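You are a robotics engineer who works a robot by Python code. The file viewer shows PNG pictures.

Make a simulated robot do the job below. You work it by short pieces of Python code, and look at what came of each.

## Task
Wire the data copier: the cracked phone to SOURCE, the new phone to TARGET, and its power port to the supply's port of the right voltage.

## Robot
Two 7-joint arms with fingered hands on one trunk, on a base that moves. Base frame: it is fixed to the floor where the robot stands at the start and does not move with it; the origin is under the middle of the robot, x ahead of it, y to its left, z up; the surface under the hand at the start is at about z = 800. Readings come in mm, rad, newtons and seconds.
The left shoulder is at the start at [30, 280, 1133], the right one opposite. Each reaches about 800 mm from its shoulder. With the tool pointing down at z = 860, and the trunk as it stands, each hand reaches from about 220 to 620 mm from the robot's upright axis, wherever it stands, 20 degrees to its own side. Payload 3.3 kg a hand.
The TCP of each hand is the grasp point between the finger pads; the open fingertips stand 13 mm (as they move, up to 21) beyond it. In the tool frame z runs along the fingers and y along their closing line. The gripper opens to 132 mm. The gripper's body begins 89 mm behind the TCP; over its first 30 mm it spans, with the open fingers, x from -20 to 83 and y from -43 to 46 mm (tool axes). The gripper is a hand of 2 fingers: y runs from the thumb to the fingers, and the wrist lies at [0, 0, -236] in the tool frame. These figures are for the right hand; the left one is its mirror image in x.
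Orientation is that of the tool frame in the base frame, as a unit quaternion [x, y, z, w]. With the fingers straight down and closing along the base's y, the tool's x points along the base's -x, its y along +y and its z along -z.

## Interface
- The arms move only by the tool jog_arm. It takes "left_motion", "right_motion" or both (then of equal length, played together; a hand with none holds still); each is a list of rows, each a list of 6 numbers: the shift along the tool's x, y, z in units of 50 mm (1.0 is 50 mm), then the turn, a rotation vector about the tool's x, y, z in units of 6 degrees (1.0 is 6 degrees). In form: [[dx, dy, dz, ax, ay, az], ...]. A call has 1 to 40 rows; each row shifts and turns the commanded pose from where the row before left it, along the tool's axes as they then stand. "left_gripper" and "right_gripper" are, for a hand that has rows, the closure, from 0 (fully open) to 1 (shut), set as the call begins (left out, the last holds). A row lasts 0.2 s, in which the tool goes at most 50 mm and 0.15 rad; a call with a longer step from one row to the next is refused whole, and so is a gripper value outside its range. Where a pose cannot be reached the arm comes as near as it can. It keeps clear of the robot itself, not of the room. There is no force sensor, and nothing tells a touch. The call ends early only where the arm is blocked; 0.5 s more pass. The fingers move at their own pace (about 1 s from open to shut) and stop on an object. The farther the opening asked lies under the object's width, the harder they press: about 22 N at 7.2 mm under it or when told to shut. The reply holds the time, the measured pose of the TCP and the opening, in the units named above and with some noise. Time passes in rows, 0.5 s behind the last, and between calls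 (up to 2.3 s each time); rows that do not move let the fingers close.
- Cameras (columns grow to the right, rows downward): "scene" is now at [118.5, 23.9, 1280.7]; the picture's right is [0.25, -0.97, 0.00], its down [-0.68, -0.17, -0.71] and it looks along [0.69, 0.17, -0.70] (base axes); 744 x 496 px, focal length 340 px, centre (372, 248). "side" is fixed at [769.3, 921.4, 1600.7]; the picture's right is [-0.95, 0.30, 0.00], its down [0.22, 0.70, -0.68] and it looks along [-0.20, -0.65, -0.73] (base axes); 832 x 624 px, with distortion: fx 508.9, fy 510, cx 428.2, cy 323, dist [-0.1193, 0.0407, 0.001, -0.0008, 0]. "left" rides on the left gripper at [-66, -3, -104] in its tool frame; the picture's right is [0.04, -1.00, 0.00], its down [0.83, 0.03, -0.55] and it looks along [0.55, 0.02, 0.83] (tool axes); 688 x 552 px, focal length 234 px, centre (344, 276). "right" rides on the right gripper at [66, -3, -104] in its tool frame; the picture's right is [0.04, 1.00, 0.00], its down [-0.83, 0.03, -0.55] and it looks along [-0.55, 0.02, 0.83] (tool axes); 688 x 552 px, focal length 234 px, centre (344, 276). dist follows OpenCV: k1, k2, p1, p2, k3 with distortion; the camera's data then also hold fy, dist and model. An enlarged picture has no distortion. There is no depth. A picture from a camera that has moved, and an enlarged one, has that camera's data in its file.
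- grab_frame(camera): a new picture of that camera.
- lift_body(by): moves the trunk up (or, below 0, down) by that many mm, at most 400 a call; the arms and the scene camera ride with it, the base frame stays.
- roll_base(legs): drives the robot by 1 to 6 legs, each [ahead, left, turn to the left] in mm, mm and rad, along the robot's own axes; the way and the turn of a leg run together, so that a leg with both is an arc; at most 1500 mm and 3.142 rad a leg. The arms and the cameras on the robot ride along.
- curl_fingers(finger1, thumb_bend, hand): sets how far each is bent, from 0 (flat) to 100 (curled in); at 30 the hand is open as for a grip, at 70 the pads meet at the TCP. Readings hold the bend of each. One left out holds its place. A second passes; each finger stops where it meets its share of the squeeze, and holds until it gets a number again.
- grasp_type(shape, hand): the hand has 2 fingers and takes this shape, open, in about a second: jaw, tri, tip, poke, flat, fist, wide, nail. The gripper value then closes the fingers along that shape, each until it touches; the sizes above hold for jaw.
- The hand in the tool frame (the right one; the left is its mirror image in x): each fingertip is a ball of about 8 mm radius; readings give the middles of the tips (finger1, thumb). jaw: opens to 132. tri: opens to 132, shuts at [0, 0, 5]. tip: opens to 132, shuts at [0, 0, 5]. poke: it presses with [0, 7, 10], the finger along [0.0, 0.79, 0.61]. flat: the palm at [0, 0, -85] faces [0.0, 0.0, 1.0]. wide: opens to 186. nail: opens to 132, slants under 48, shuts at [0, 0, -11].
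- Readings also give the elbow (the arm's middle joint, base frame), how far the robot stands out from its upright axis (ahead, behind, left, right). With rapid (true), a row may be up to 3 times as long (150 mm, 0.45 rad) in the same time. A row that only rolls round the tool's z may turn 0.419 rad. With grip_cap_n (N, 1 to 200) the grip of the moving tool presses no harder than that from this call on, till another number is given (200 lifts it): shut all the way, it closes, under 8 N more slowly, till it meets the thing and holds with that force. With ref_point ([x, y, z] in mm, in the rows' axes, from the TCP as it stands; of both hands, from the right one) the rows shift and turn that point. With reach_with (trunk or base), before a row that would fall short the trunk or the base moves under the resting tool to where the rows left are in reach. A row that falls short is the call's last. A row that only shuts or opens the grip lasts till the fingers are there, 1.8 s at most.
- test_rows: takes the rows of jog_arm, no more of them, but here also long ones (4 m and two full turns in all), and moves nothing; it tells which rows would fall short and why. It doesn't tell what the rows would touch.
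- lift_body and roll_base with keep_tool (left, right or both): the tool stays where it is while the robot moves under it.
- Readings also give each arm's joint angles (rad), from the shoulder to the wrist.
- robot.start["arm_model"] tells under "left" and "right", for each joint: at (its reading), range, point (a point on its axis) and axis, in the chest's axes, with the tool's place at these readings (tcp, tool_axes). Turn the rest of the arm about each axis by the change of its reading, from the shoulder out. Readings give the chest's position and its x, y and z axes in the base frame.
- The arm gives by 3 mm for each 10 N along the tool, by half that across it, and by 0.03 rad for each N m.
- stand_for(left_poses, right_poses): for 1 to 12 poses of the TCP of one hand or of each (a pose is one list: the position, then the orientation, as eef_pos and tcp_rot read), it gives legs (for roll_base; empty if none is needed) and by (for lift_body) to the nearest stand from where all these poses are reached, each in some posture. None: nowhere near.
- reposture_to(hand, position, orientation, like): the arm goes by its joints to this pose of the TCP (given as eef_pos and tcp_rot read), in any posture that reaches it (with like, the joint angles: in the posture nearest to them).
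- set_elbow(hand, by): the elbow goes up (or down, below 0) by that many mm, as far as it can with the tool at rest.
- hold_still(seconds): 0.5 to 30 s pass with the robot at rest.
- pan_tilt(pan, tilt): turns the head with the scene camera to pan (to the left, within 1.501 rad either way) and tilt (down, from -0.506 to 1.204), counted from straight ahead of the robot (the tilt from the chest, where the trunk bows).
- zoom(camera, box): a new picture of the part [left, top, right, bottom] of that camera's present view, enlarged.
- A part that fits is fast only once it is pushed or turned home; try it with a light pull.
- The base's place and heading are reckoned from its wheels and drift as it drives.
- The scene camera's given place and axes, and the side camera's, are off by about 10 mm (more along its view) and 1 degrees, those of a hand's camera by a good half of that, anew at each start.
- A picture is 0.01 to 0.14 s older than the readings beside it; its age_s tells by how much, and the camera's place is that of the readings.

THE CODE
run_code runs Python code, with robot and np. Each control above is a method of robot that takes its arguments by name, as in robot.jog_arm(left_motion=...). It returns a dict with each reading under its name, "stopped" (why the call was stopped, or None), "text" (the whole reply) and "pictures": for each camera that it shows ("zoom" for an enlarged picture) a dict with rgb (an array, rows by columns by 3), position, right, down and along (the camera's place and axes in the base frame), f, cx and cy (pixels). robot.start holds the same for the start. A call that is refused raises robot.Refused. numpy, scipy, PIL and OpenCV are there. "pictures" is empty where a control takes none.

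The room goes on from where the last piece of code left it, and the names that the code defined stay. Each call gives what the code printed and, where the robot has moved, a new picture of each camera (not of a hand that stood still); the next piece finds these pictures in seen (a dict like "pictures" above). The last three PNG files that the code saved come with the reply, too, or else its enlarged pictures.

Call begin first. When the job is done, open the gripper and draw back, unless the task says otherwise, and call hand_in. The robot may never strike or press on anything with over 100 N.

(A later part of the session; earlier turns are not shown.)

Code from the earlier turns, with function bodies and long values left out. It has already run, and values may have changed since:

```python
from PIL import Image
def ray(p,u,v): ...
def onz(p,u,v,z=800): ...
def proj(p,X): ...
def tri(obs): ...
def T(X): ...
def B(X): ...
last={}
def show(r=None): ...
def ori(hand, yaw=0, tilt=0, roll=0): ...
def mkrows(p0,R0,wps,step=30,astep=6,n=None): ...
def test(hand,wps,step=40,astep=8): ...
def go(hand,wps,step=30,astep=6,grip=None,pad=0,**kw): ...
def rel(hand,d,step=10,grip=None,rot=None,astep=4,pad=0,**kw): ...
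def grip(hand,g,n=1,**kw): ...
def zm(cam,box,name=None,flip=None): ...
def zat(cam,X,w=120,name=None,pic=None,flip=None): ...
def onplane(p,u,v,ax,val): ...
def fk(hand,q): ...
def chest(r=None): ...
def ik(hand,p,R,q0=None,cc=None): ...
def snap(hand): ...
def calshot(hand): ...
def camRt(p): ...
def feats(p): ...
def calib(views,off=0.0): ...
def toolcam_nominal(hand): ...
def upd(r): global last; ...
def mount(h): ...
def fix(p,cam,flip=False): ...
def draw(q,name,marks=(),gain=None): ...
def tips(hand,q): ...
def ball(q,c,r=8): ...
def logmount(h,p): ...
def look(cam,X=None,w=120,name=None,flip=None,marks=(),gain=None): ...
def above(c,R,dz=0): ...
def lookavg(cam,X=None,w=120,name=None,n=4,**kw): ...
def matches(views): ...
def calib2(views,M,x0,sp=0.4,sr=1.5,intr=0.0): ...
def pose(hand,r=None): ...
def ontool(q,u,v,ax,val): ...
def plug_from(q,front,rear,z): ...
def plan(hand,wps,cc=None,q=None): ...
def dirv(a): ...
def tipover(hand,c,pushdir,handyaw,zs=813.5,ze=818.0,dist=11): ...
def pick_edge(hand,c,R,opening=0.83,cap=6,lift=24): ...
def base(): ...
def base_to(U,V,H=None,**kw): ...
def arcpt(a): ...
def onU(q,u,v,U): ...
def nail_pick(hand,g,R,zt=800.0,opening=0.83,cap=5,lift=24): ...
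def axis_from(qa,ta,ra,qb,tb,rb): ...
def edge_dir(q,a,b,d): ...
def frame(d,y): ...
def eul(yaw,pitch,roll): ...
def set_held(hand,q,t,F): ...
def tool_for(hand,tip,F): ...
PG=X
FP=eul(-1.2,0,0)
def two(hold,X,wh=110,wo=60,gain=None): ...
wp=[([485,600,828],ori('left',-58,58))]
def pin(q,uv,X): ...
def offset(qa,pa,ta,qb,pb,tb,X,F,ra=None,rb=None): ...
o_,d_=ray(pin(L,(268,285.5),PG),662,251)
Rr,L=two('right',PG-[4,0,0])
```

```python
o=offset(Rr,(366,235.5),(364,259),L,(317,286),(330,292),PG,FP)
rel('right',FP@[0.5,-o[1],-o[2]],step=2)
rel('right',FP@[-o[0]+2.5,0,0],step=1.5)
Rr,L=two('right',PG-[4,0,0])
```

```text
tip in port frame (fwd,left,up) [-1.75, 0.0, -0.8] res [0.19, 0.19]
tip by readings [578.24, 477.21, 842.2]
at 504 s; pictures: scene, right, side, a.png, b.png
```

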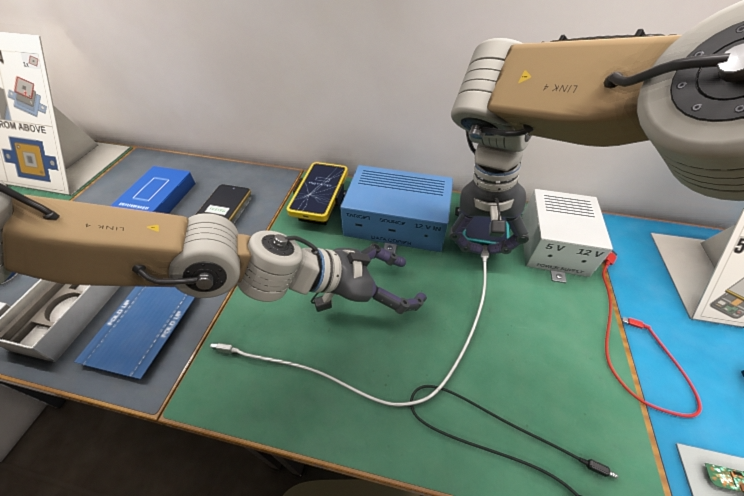

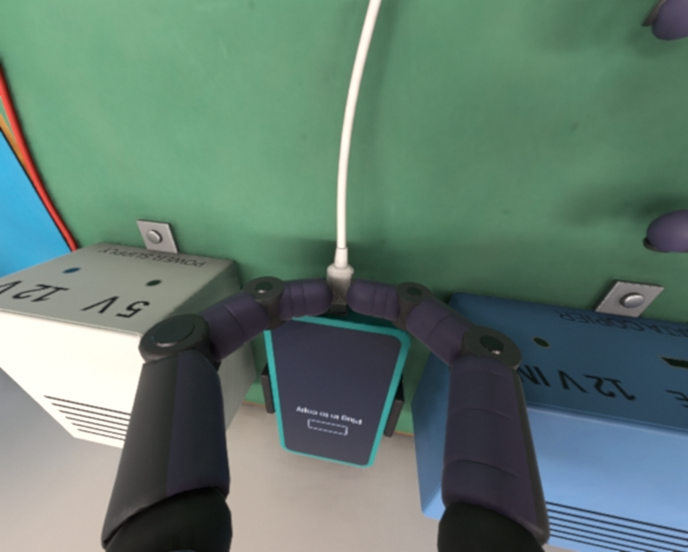

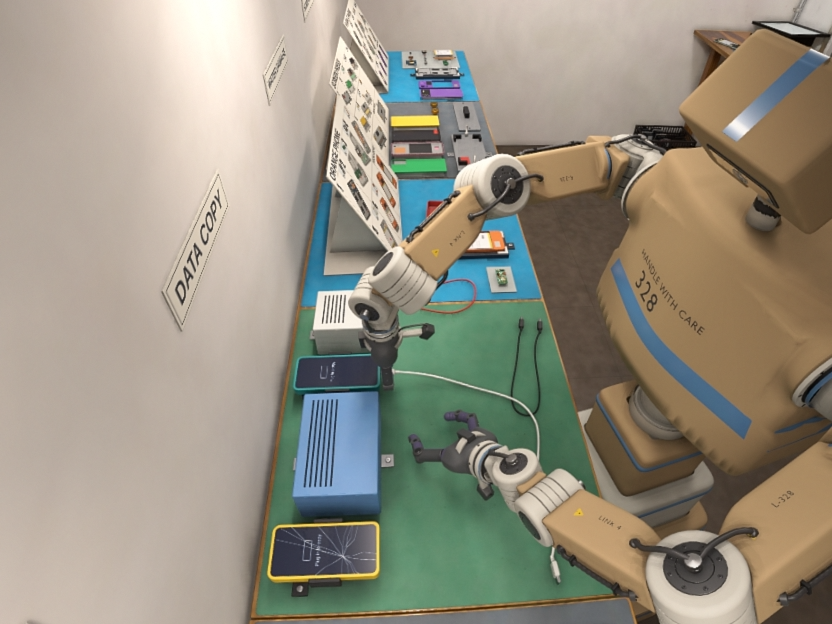

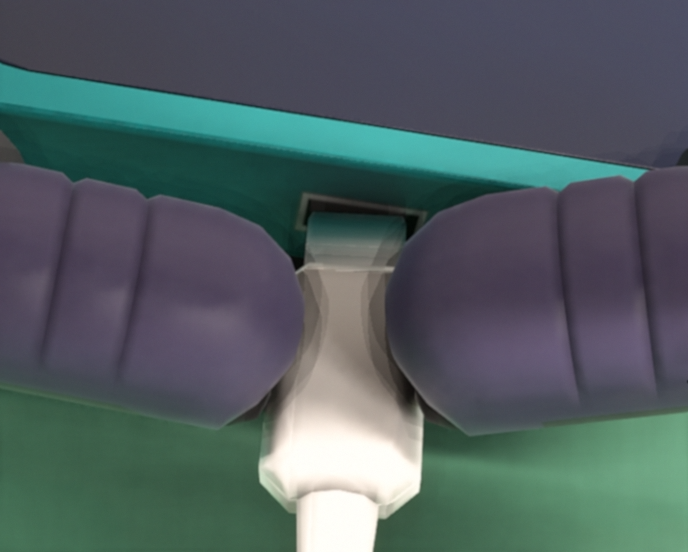

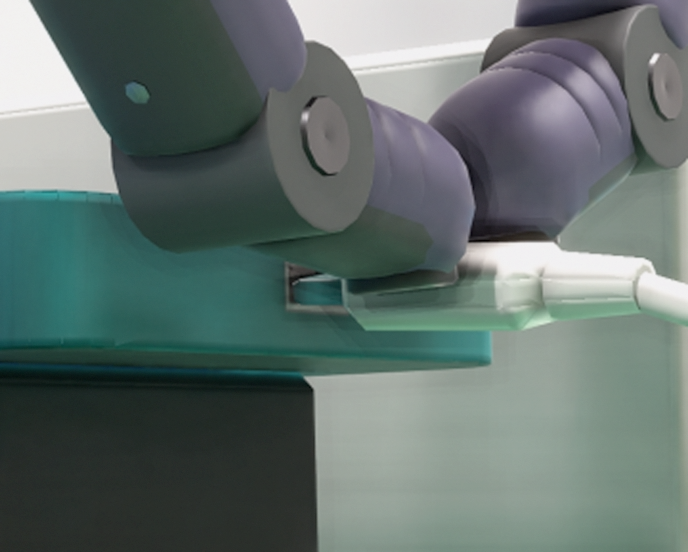

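```python
Rr=look('right',PG-[3,0,0],60,'a',gain=0.6); L=look('left',PG-[5,0,0],36,'b',gain=0.6)
print(last['right_fingertips'],last['right_opening'])
```

```text
[[0.5, 10.9, -9.9], [-0.2, -11.7, -12.6]] 4.1
at 504 s; pictures: a.png, b.png
```

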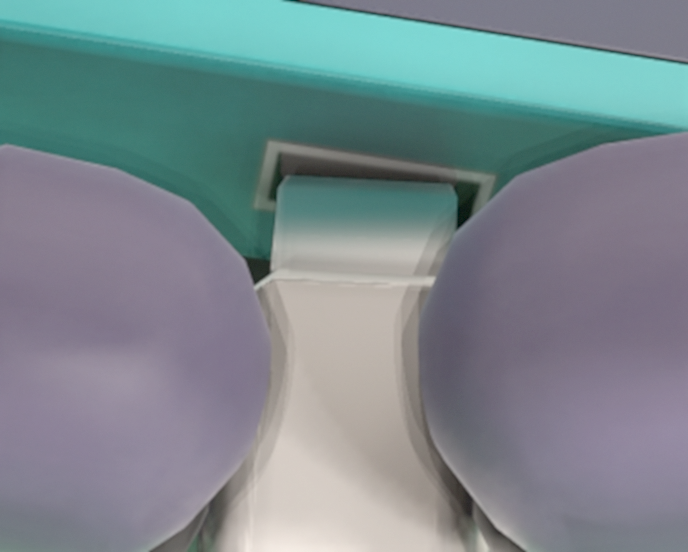

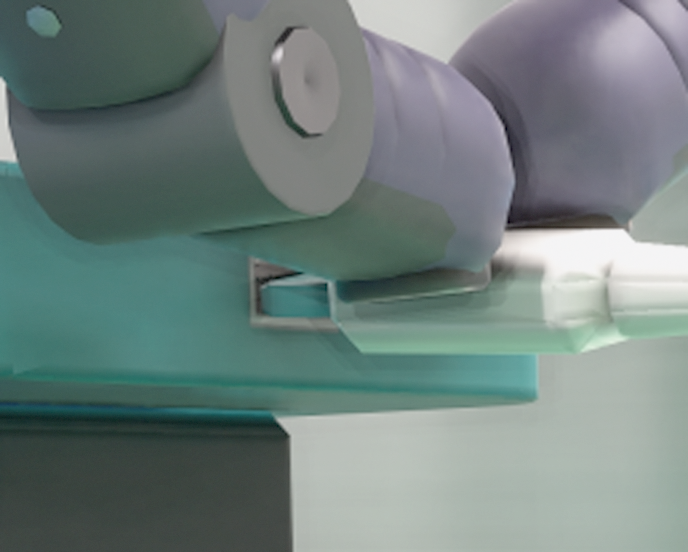

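```python
rel('right',FP@[-3,0,0],step=1.5)
Rr=look('right',PG-[20,0,0],120,'a',gain=0.9); L=look('left',PG-[20,0,0],60,'b',gain=0.7)
```

```text
at 504 s; pictures: scene, side, a.png, b.png
```

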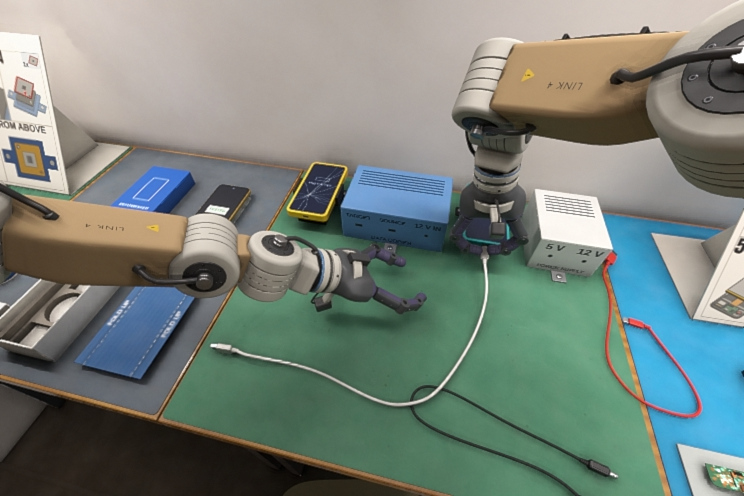

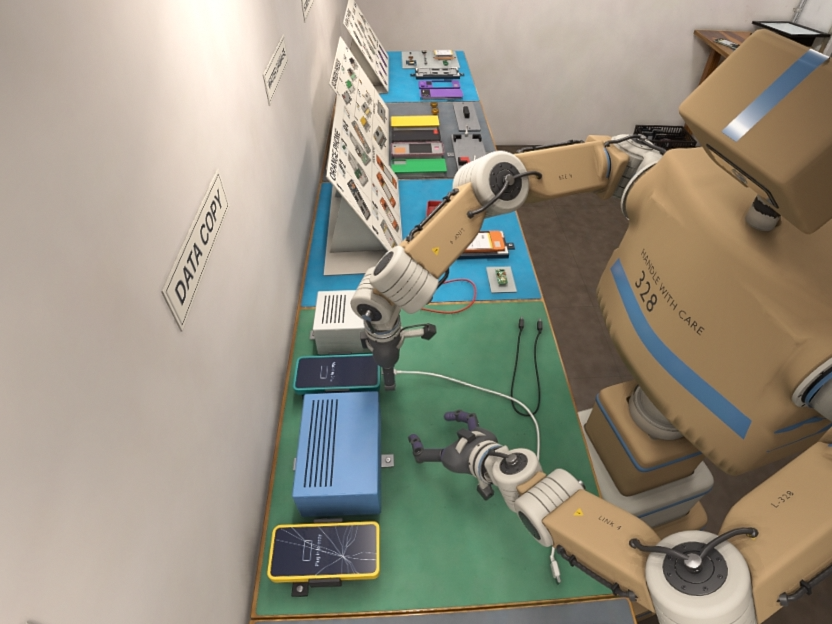

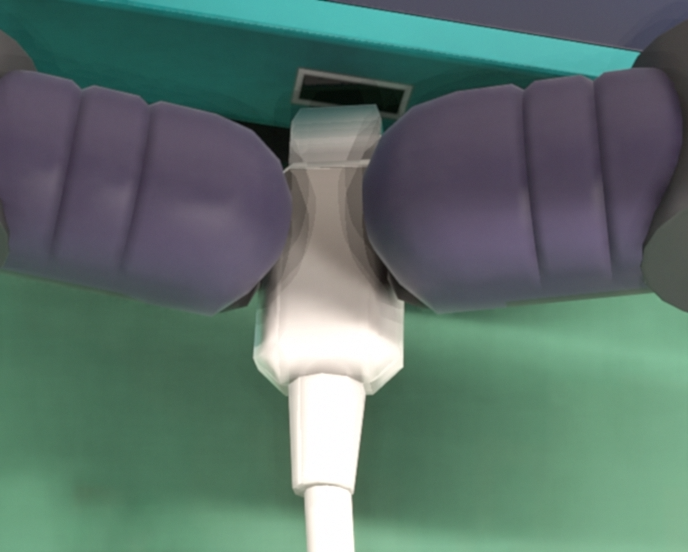

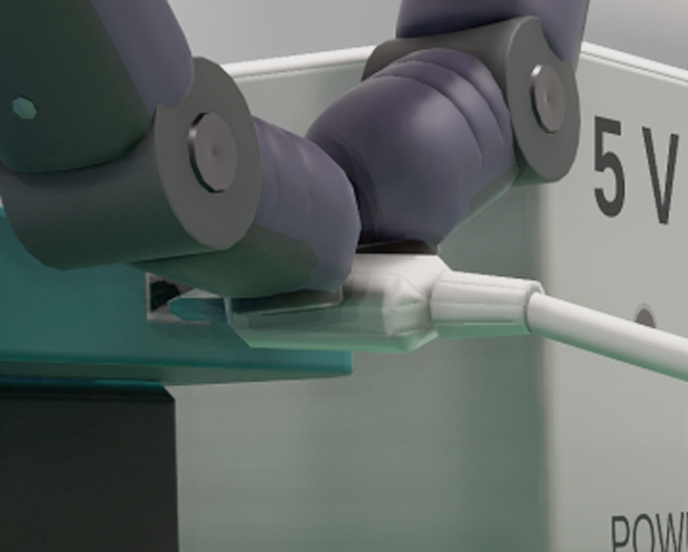

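```python
rel('right',[-25,0,0],step=8)
R=ori('right',-1.2)
go('right',[([500,477,830],R),([495,477,803],R),([495,477,800.5],R)],step=8,astep=3)
look('left',[495,477,806],70,'a',gain=0.7)
grip('right',0.83,n=3)
L=look('left',[495,477,806],70,'b',gain=0.7)
A=look('right',[495,477,806],150,'c')
print(pose('right')[0],last['right_fingertips'])
```

```text
[495.8 476.9 800.4] [[0.7, 18.9, -11.2], [-0.6, -19.6, -11.6]]
at 510 s; pictures: scene, right, side, a.png, b.png, c.png
```

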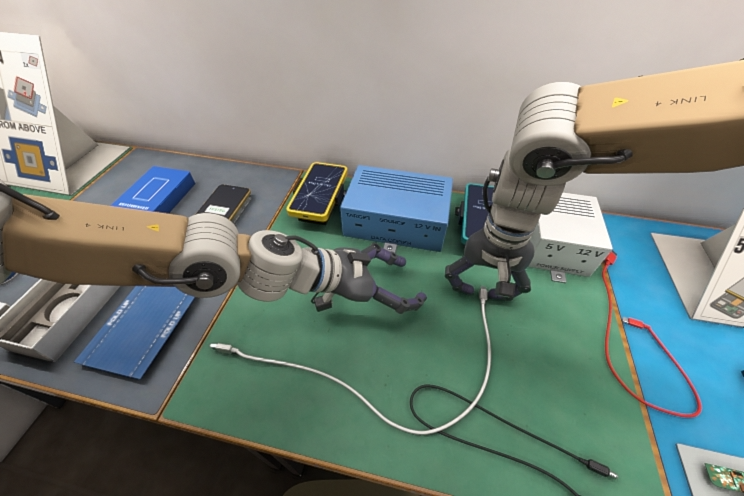

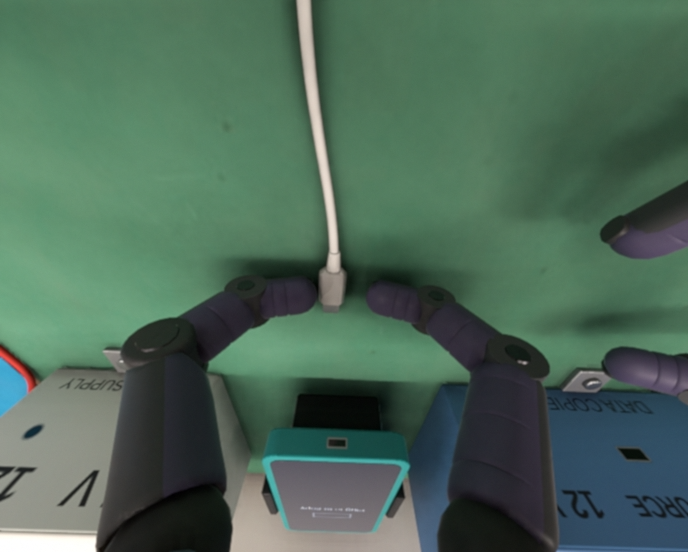

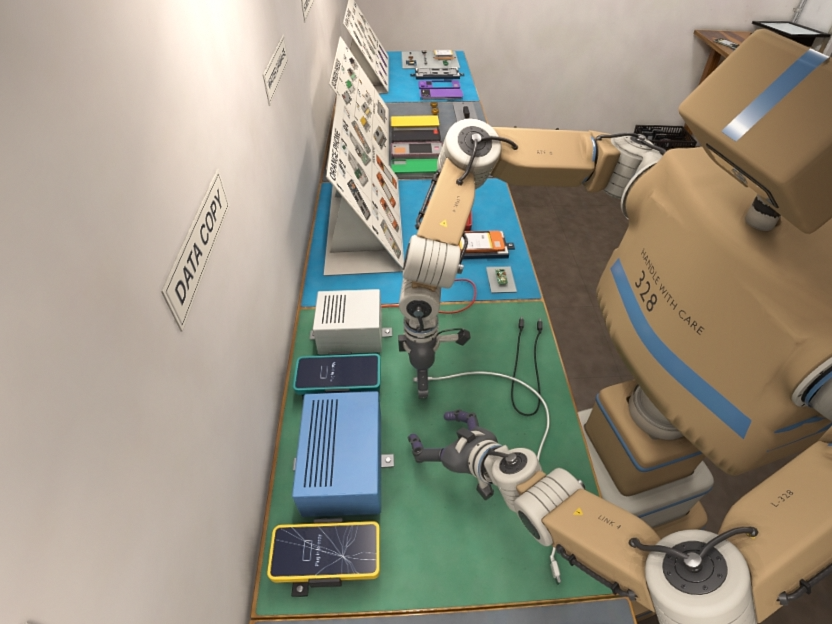

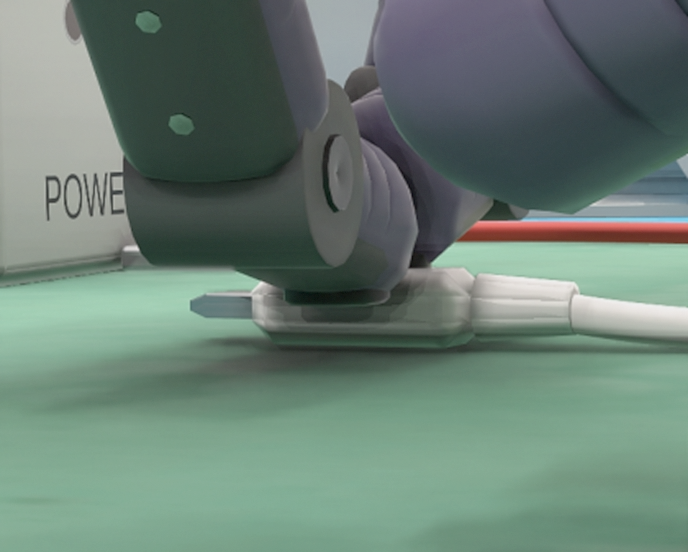

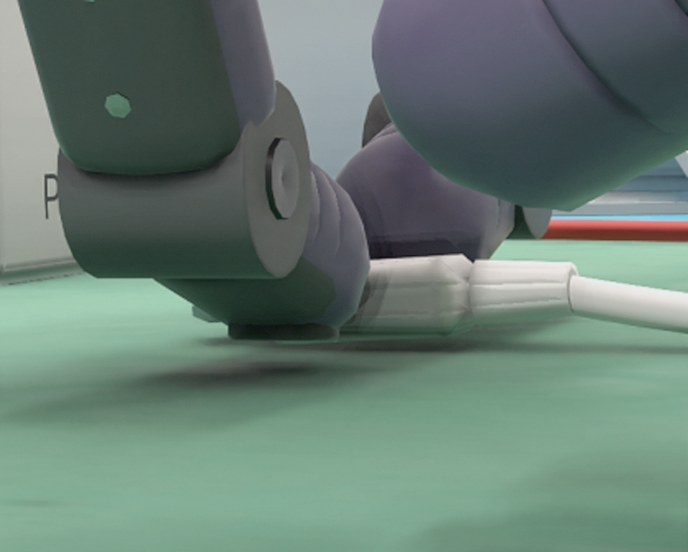

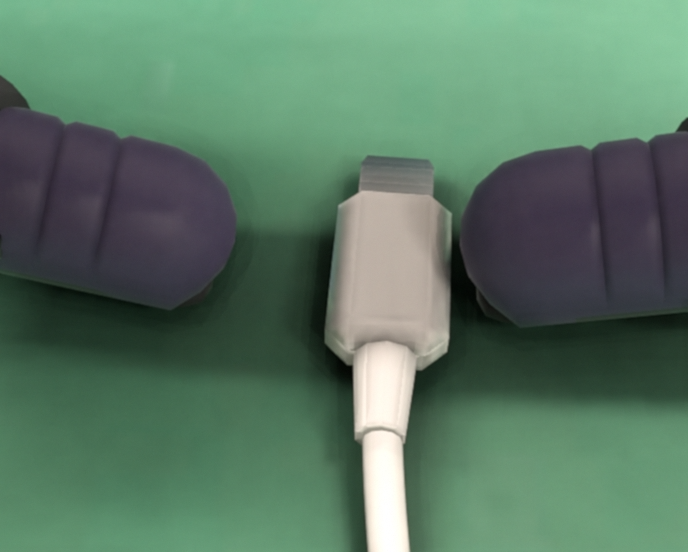

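```python
ZT=800.0
c,yw=plug_from(A,(395,196),(387,322),806.7)
p,Rc=A['toolp'],A['toolR']; g=c-3*dirv(yw)
rel('right',[g[0]-p[0],g[1]-p[1],0],step=3)
rel('right',[0,0,-4.3],step=1.5)
print(pose('right')[0],last['right_fingertips'])
look('left',[495,475,804],70,'a',gain=0.7)
grip('right',1.0,n=6,grip_cap_n=5)
print(pose('right')[0],last['right_fingertips'],last['right_opening'])
rel('right',[0,0,8],step=4)
rel('right',[0,0,24],step=8)
print(pose('right')[0],last['right_fingertips'],last['right_opening'])
pR=pose('right')[0]
L=look('left',pR+[0,0,6],64,'b',gain=0.7)
Rr=look('right',pR+[0,0,6],120,'c')
```

```text
front [505.6 471.6 806.7] rear [488.9 472.5 806.7] len 16.8 yaw -2.8
[494.8 472.5 796.6] [[0.7, 18.9, -11.2], [-0.6, -19.6, -11.6]]
[494.4 472.5 796.1] [[-0.1, 11.0, -12.1], [0.1, -13.8, -11.9]] 9.5
[493.6 471.9 828.8] [[0.3, 10.7, -11.3], [0.1, -13.8, -11.9]] 9.1
at 514 s; pictures: scene, right, side, a.png, b.png, c.png
```

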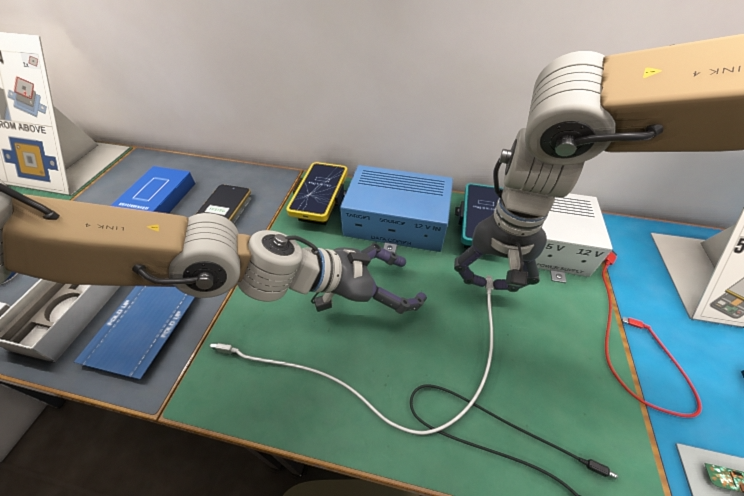

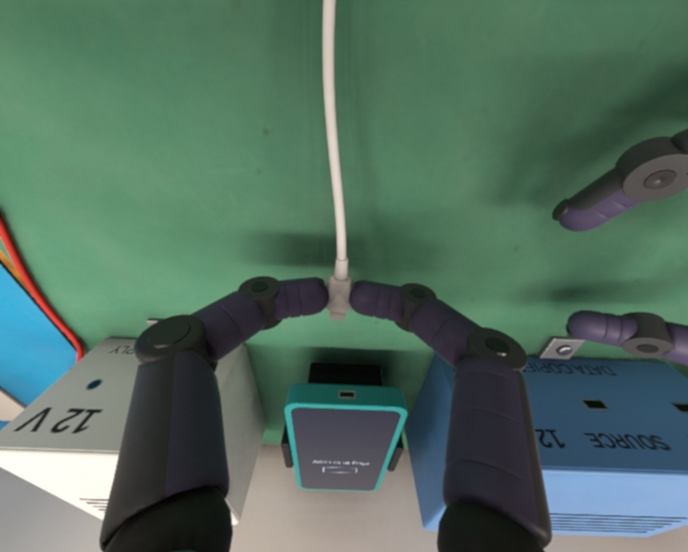

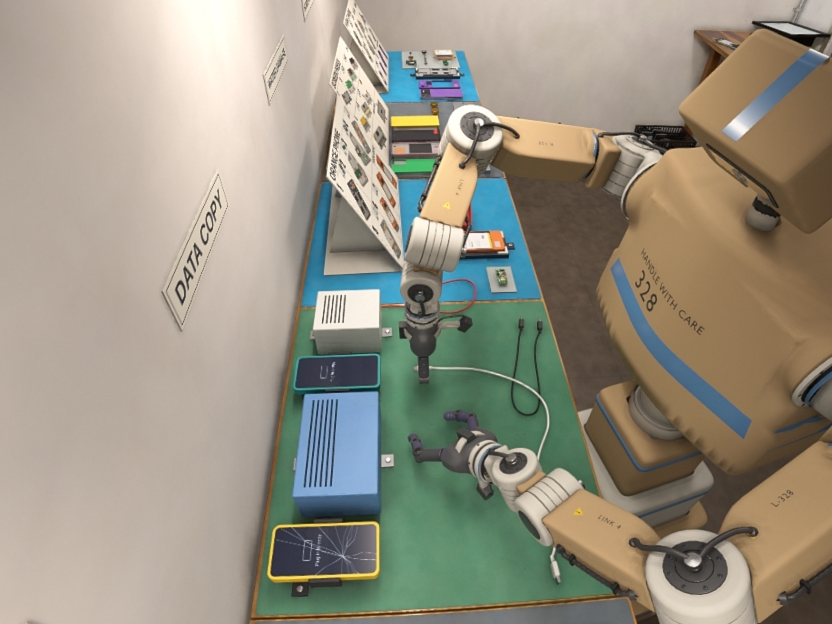

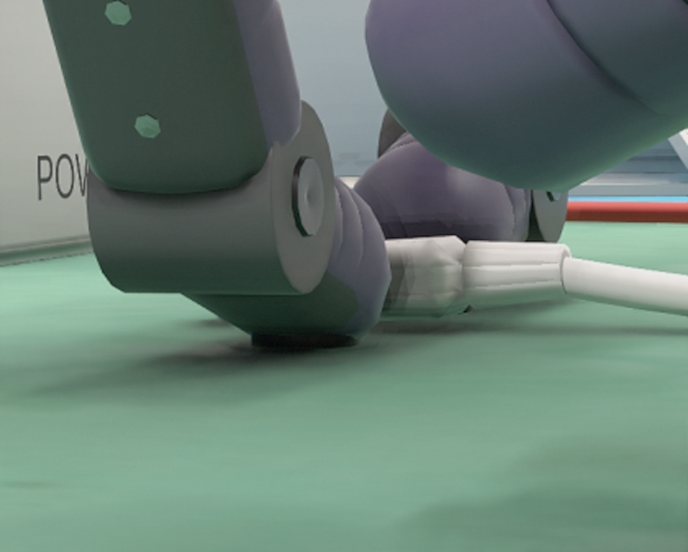

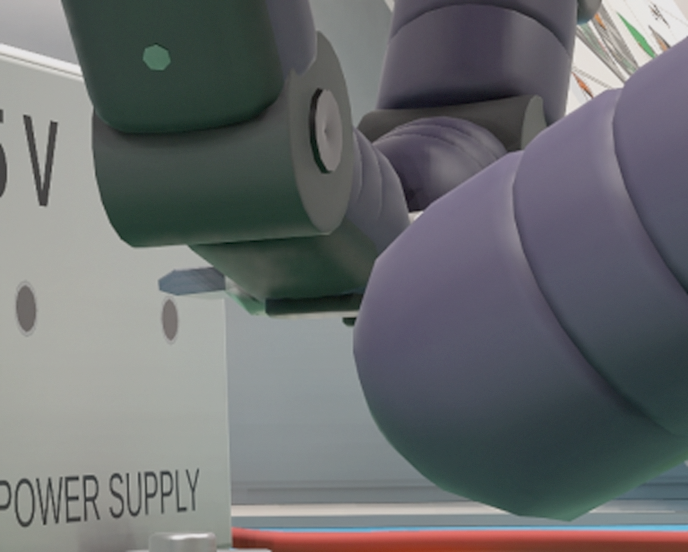

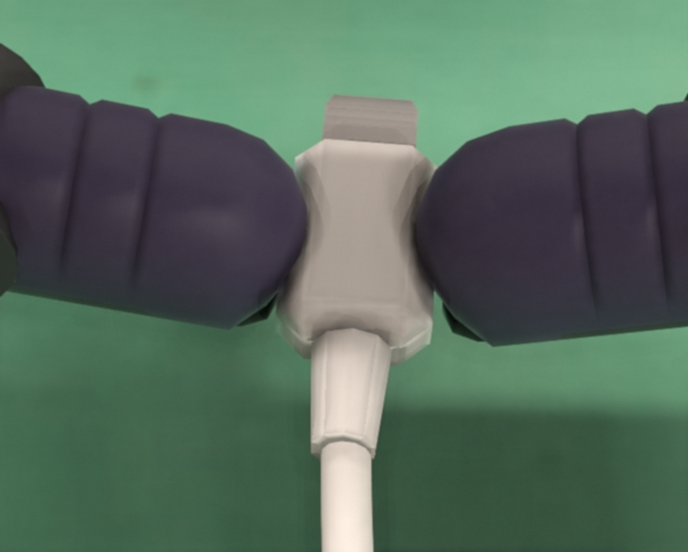

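```python
ims=[]
for cap in (8,11):
    grip('right',1.0,n=4,grip_cap_n=cap)
    print(cap,last['right_fingertips'],last['right_opening'])
    ims.append(look('right',pR+[0,0,6],120)['rgb'])
Image.fromarray(np.hstack(ims)).save('c.png')
go('right',[([535,477,835],ori('right',-1.2))],step=10)
pR=pose('right')[0]
Rr=look('right',pR+[5,0,6],120,'a'); L=look('left',pR+[5,0,6],70,'b',gain=0.7)
```

```text
8 [[0.3, 10.7, -11.3], [-1.0, -13.1, -12.5]] 8.3
11 [[0.3, 10.7, -11.3], [-1.0, -13.1, -12.5]] 7.6
at 518 s; pictures: scene, right, side, c.png, a.png, b.png
```

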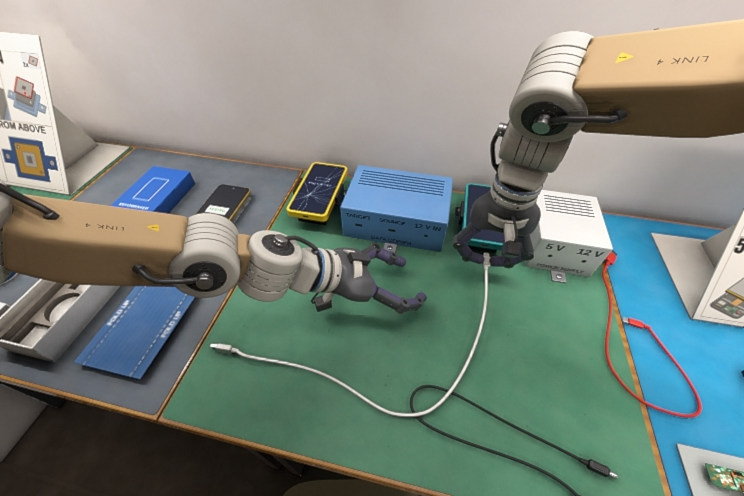

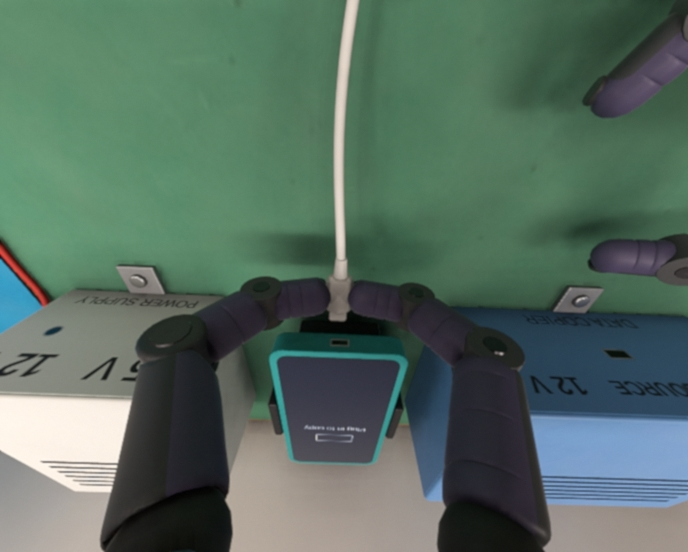

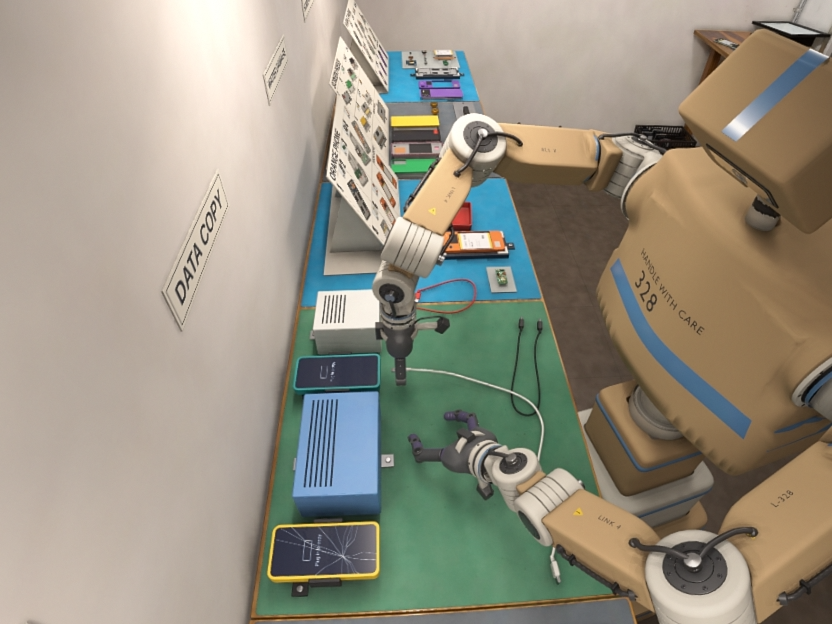

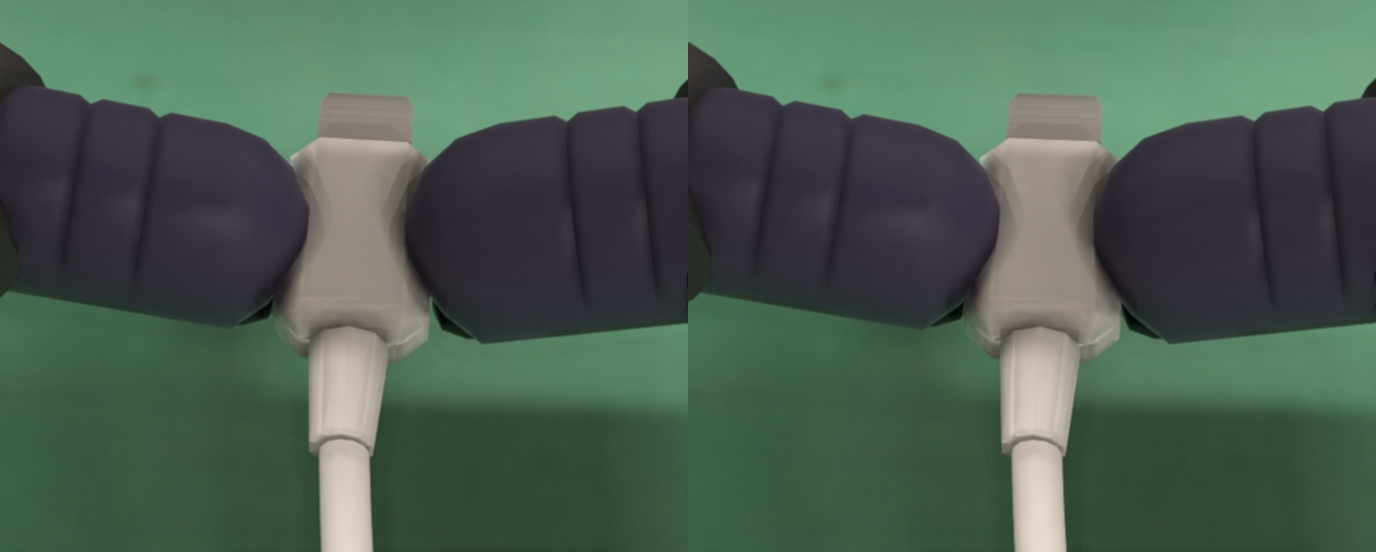

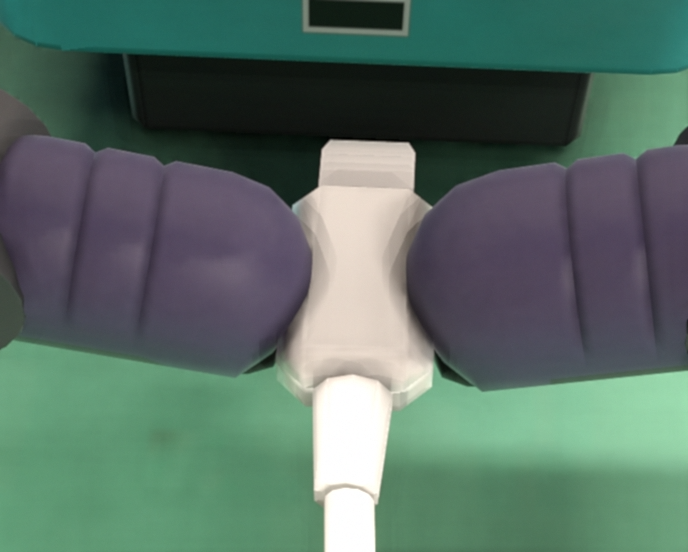

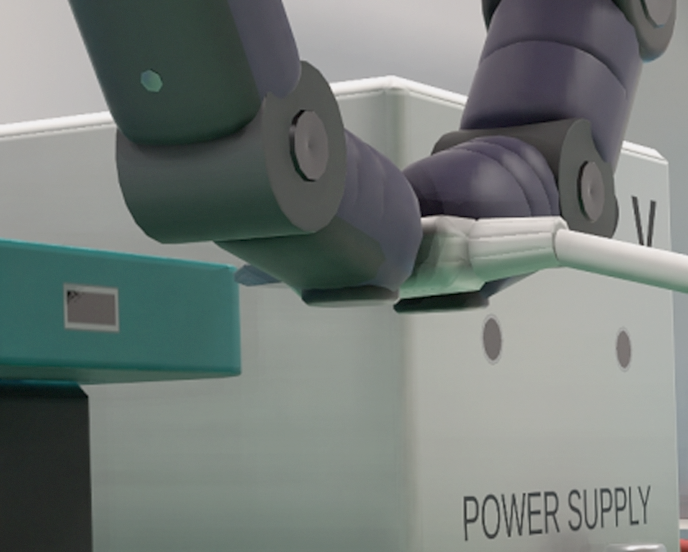

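```python
t,d=axis_from(Rr,(368,144),(347,495),L,(255,276),(558,242))
for a,b in [((330,140),(408,142)),((320,186),(414,188))]:
    y=edge_dir(Rr,a,b,d); print('roll',np.degrees(np.arcsin(y[2])).round(1))
print('port edge',edge_dir(Rr,(303,33),(409,36),FP[:,0]),edge_dir(Rr,(40,51),(650,73),FP[:,0]))
print(Rr['toolR'].T@(t-Rr['toolp']))
o=offset(Rr,(356.5,13),(368,144),L,(92,308),(255,276),PG,FP,(347,495),(558,242))
```

```text
tip [553.39, 475.66, 842.57] rear [516.3 476.8 843.3] len 37.1 yaw -1.8 pitch -1.1 res [0.93, 0.77]
roll -2.0
roll -2.5
port edge [ 0.  1. -0.] [ 0.  1. -0.]
[-18.3  -1.9  -7.5]
tip in port frame (fwd,left,up) [-20.86, -1.92, 2.5] res [0.2, 0.2]
tip [552.96, 476.88, 842.82] rear [516.  478.  843.7] len 37.0 yaw -1.7 pitch -1.3 res [0.2, 0.06]
at 518 s; pictures: none, as the robot has not moved
```

```python
def move_plug(hand,q,tip,Fnow,dtip,Fnew,step=4):
    # turn about the tip and shift it, relative to the present commanded pose
    p,R=q['toolp'],q['toolR']; dR=Fnew@Fnow.T
    p1=tip+dtip+dR@(p-tip); rows=mkrows(p,R,[(p1,dR@R)],step,2)
    return upd(robot.jog_arm(**{hand+'_motion':rows}))
set_held('right',Rr,t,eul(-1.8,-1.2,-2.2))
move_plug('right',Rr,t,eul(-1.8,-1.2,-2.2),FP@(np.array([-3.5,0,0])-o),FP)
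Rr,L=two('right',PG-[5,0,0],80,45,0.8)
```

```text
tip by readings [569.38, 476.65, 837.12]
at 519 s; pictures: scene, right, side, a.png, b.png
```

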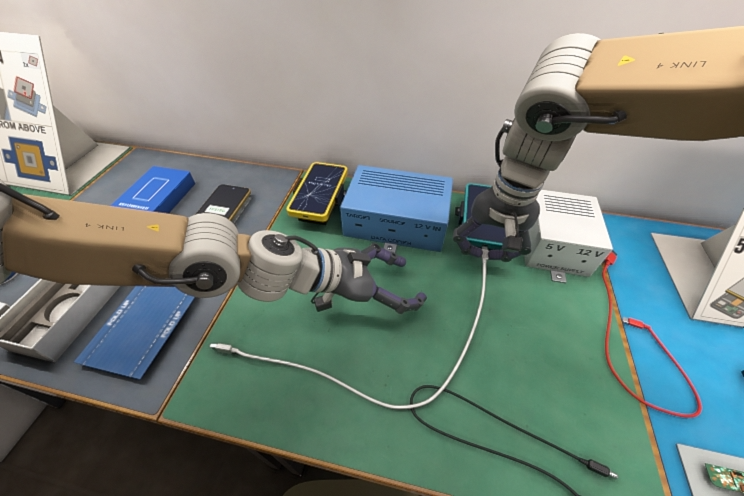

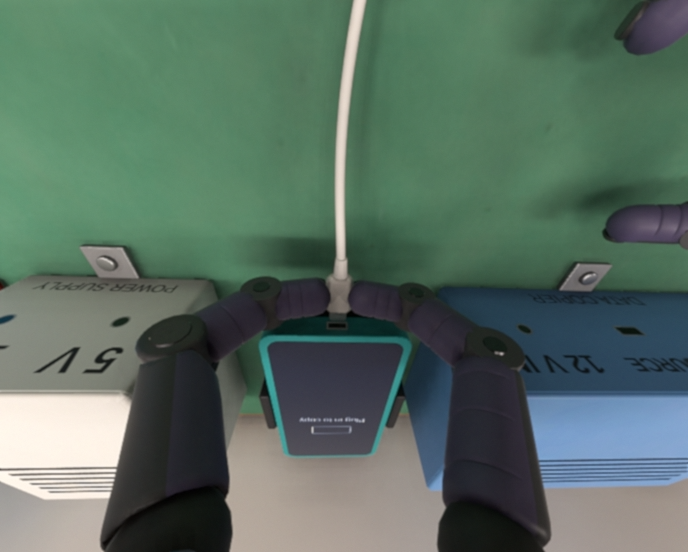

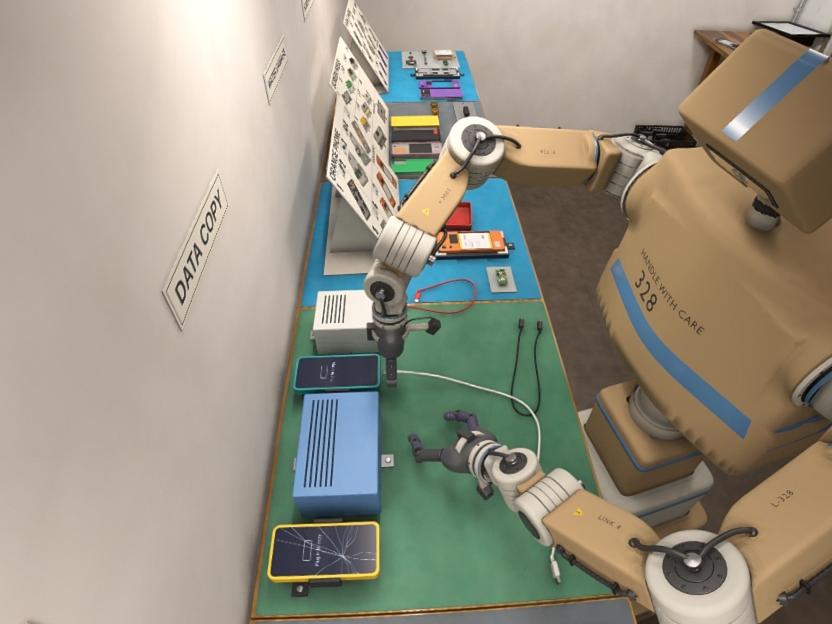

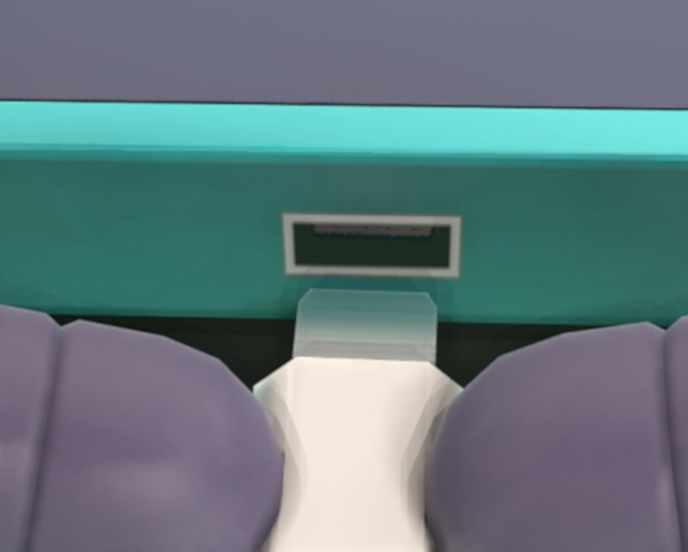

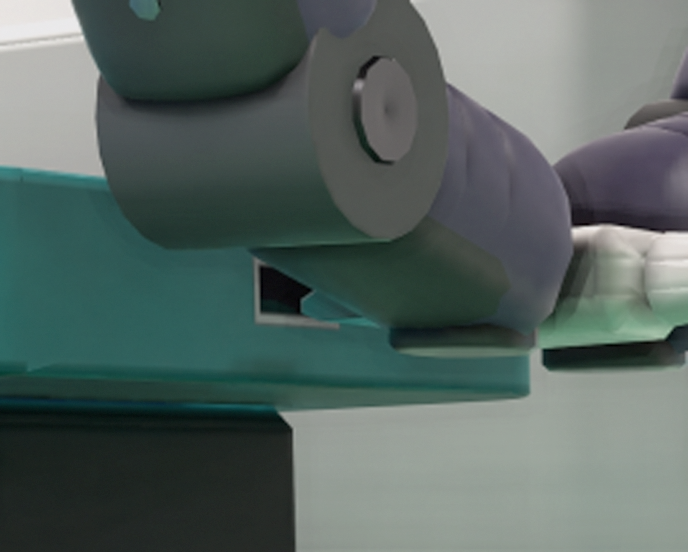

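```python
o=offset(Rr,(372,245.5),(369,295),L,(297,291),(327,306),PG,FP)
def nudge(hand,d,F=None,step=1.0):
    F=FP if F is None else F
    return rel(hand,F@np.array(d,float),step=step)
nudge('right',[-o[0]-1.0,-o[1],-o[2]])
Rr,L=two('right',PG-[4,0,0],80,45,0.8)
```

```text
tip in port frame (fwd,left,up) [-2.81, 0.11, -1.34] res [0.07, 0.07]
tip by readings [573.33, 477.96, 839.51]
at 520 s; pictures: scene, side, a.png, b.png
```

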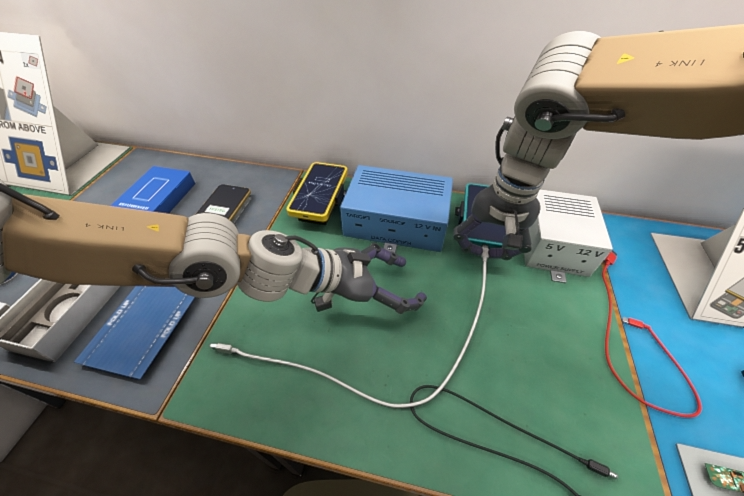

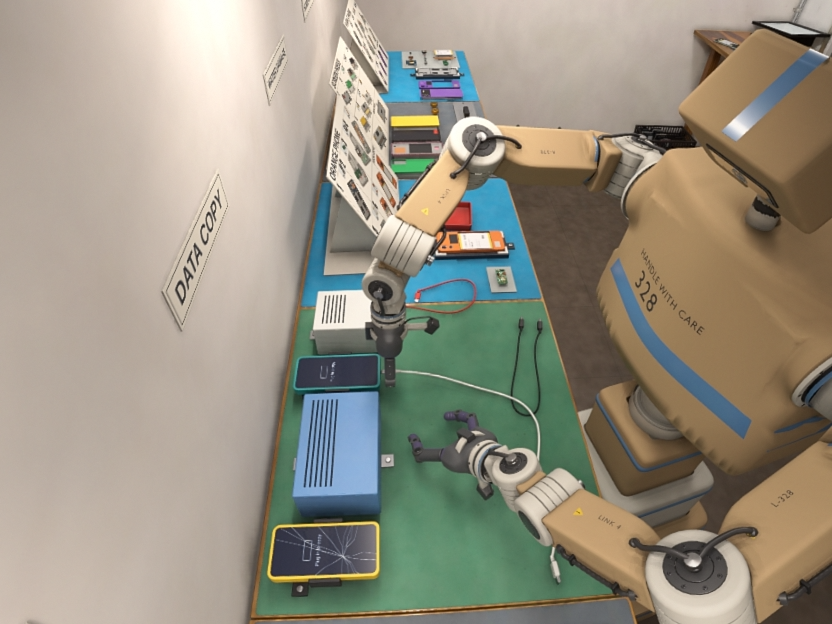

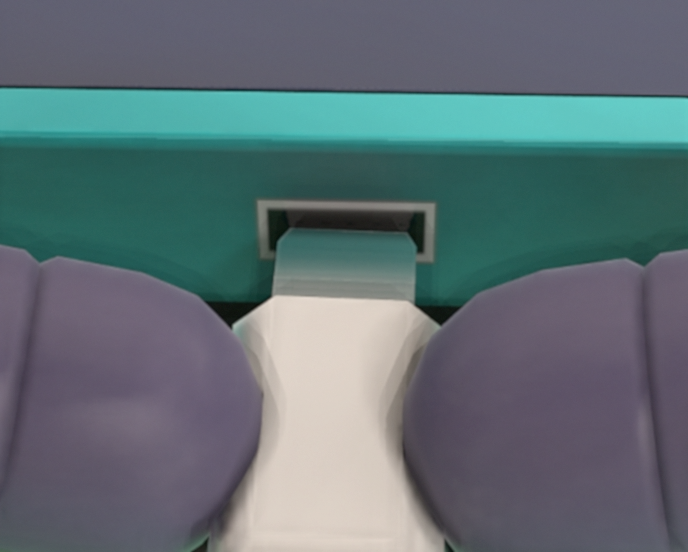

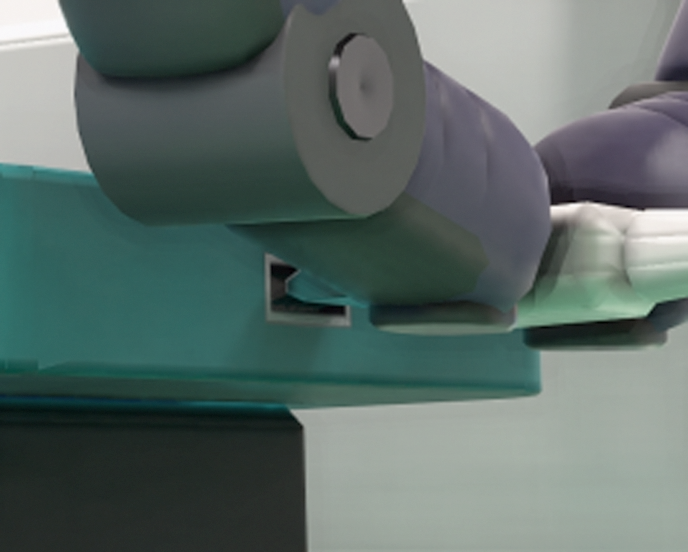

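```python
def push(hand,X,steps,wh=80,wo=45,gain=0.8,F=None):
    other='left' if hand=='right' else 'right'; rows=[]
    for d in steps:
        nudge(hand,d,F,step=0.8)
        a=look(hand,X,wh); b=look(other,X,wo)
        rows.append(np.hstack([a['rgb'],b['rgb']])); print(d,np.round(a['toolp'],1),last[hand+'_opening'])
    im=np.vstack(rows); Image.fromarray((255*(im/255.)**gain).astype(np.uint8)).save('a.png')
    return a,b
Rr,L=push('right',PG-[4,0,0],[[1.5,0,-0.15],[1.5,0,0]])
```

```text
[1.5, 0, -0.15] [555.  478.7 833.5] 7.6
[1.5, 0, 0] [556.3 480.5 831.6] 7.6
at 521 s; pictures: scene, side, a.png
```

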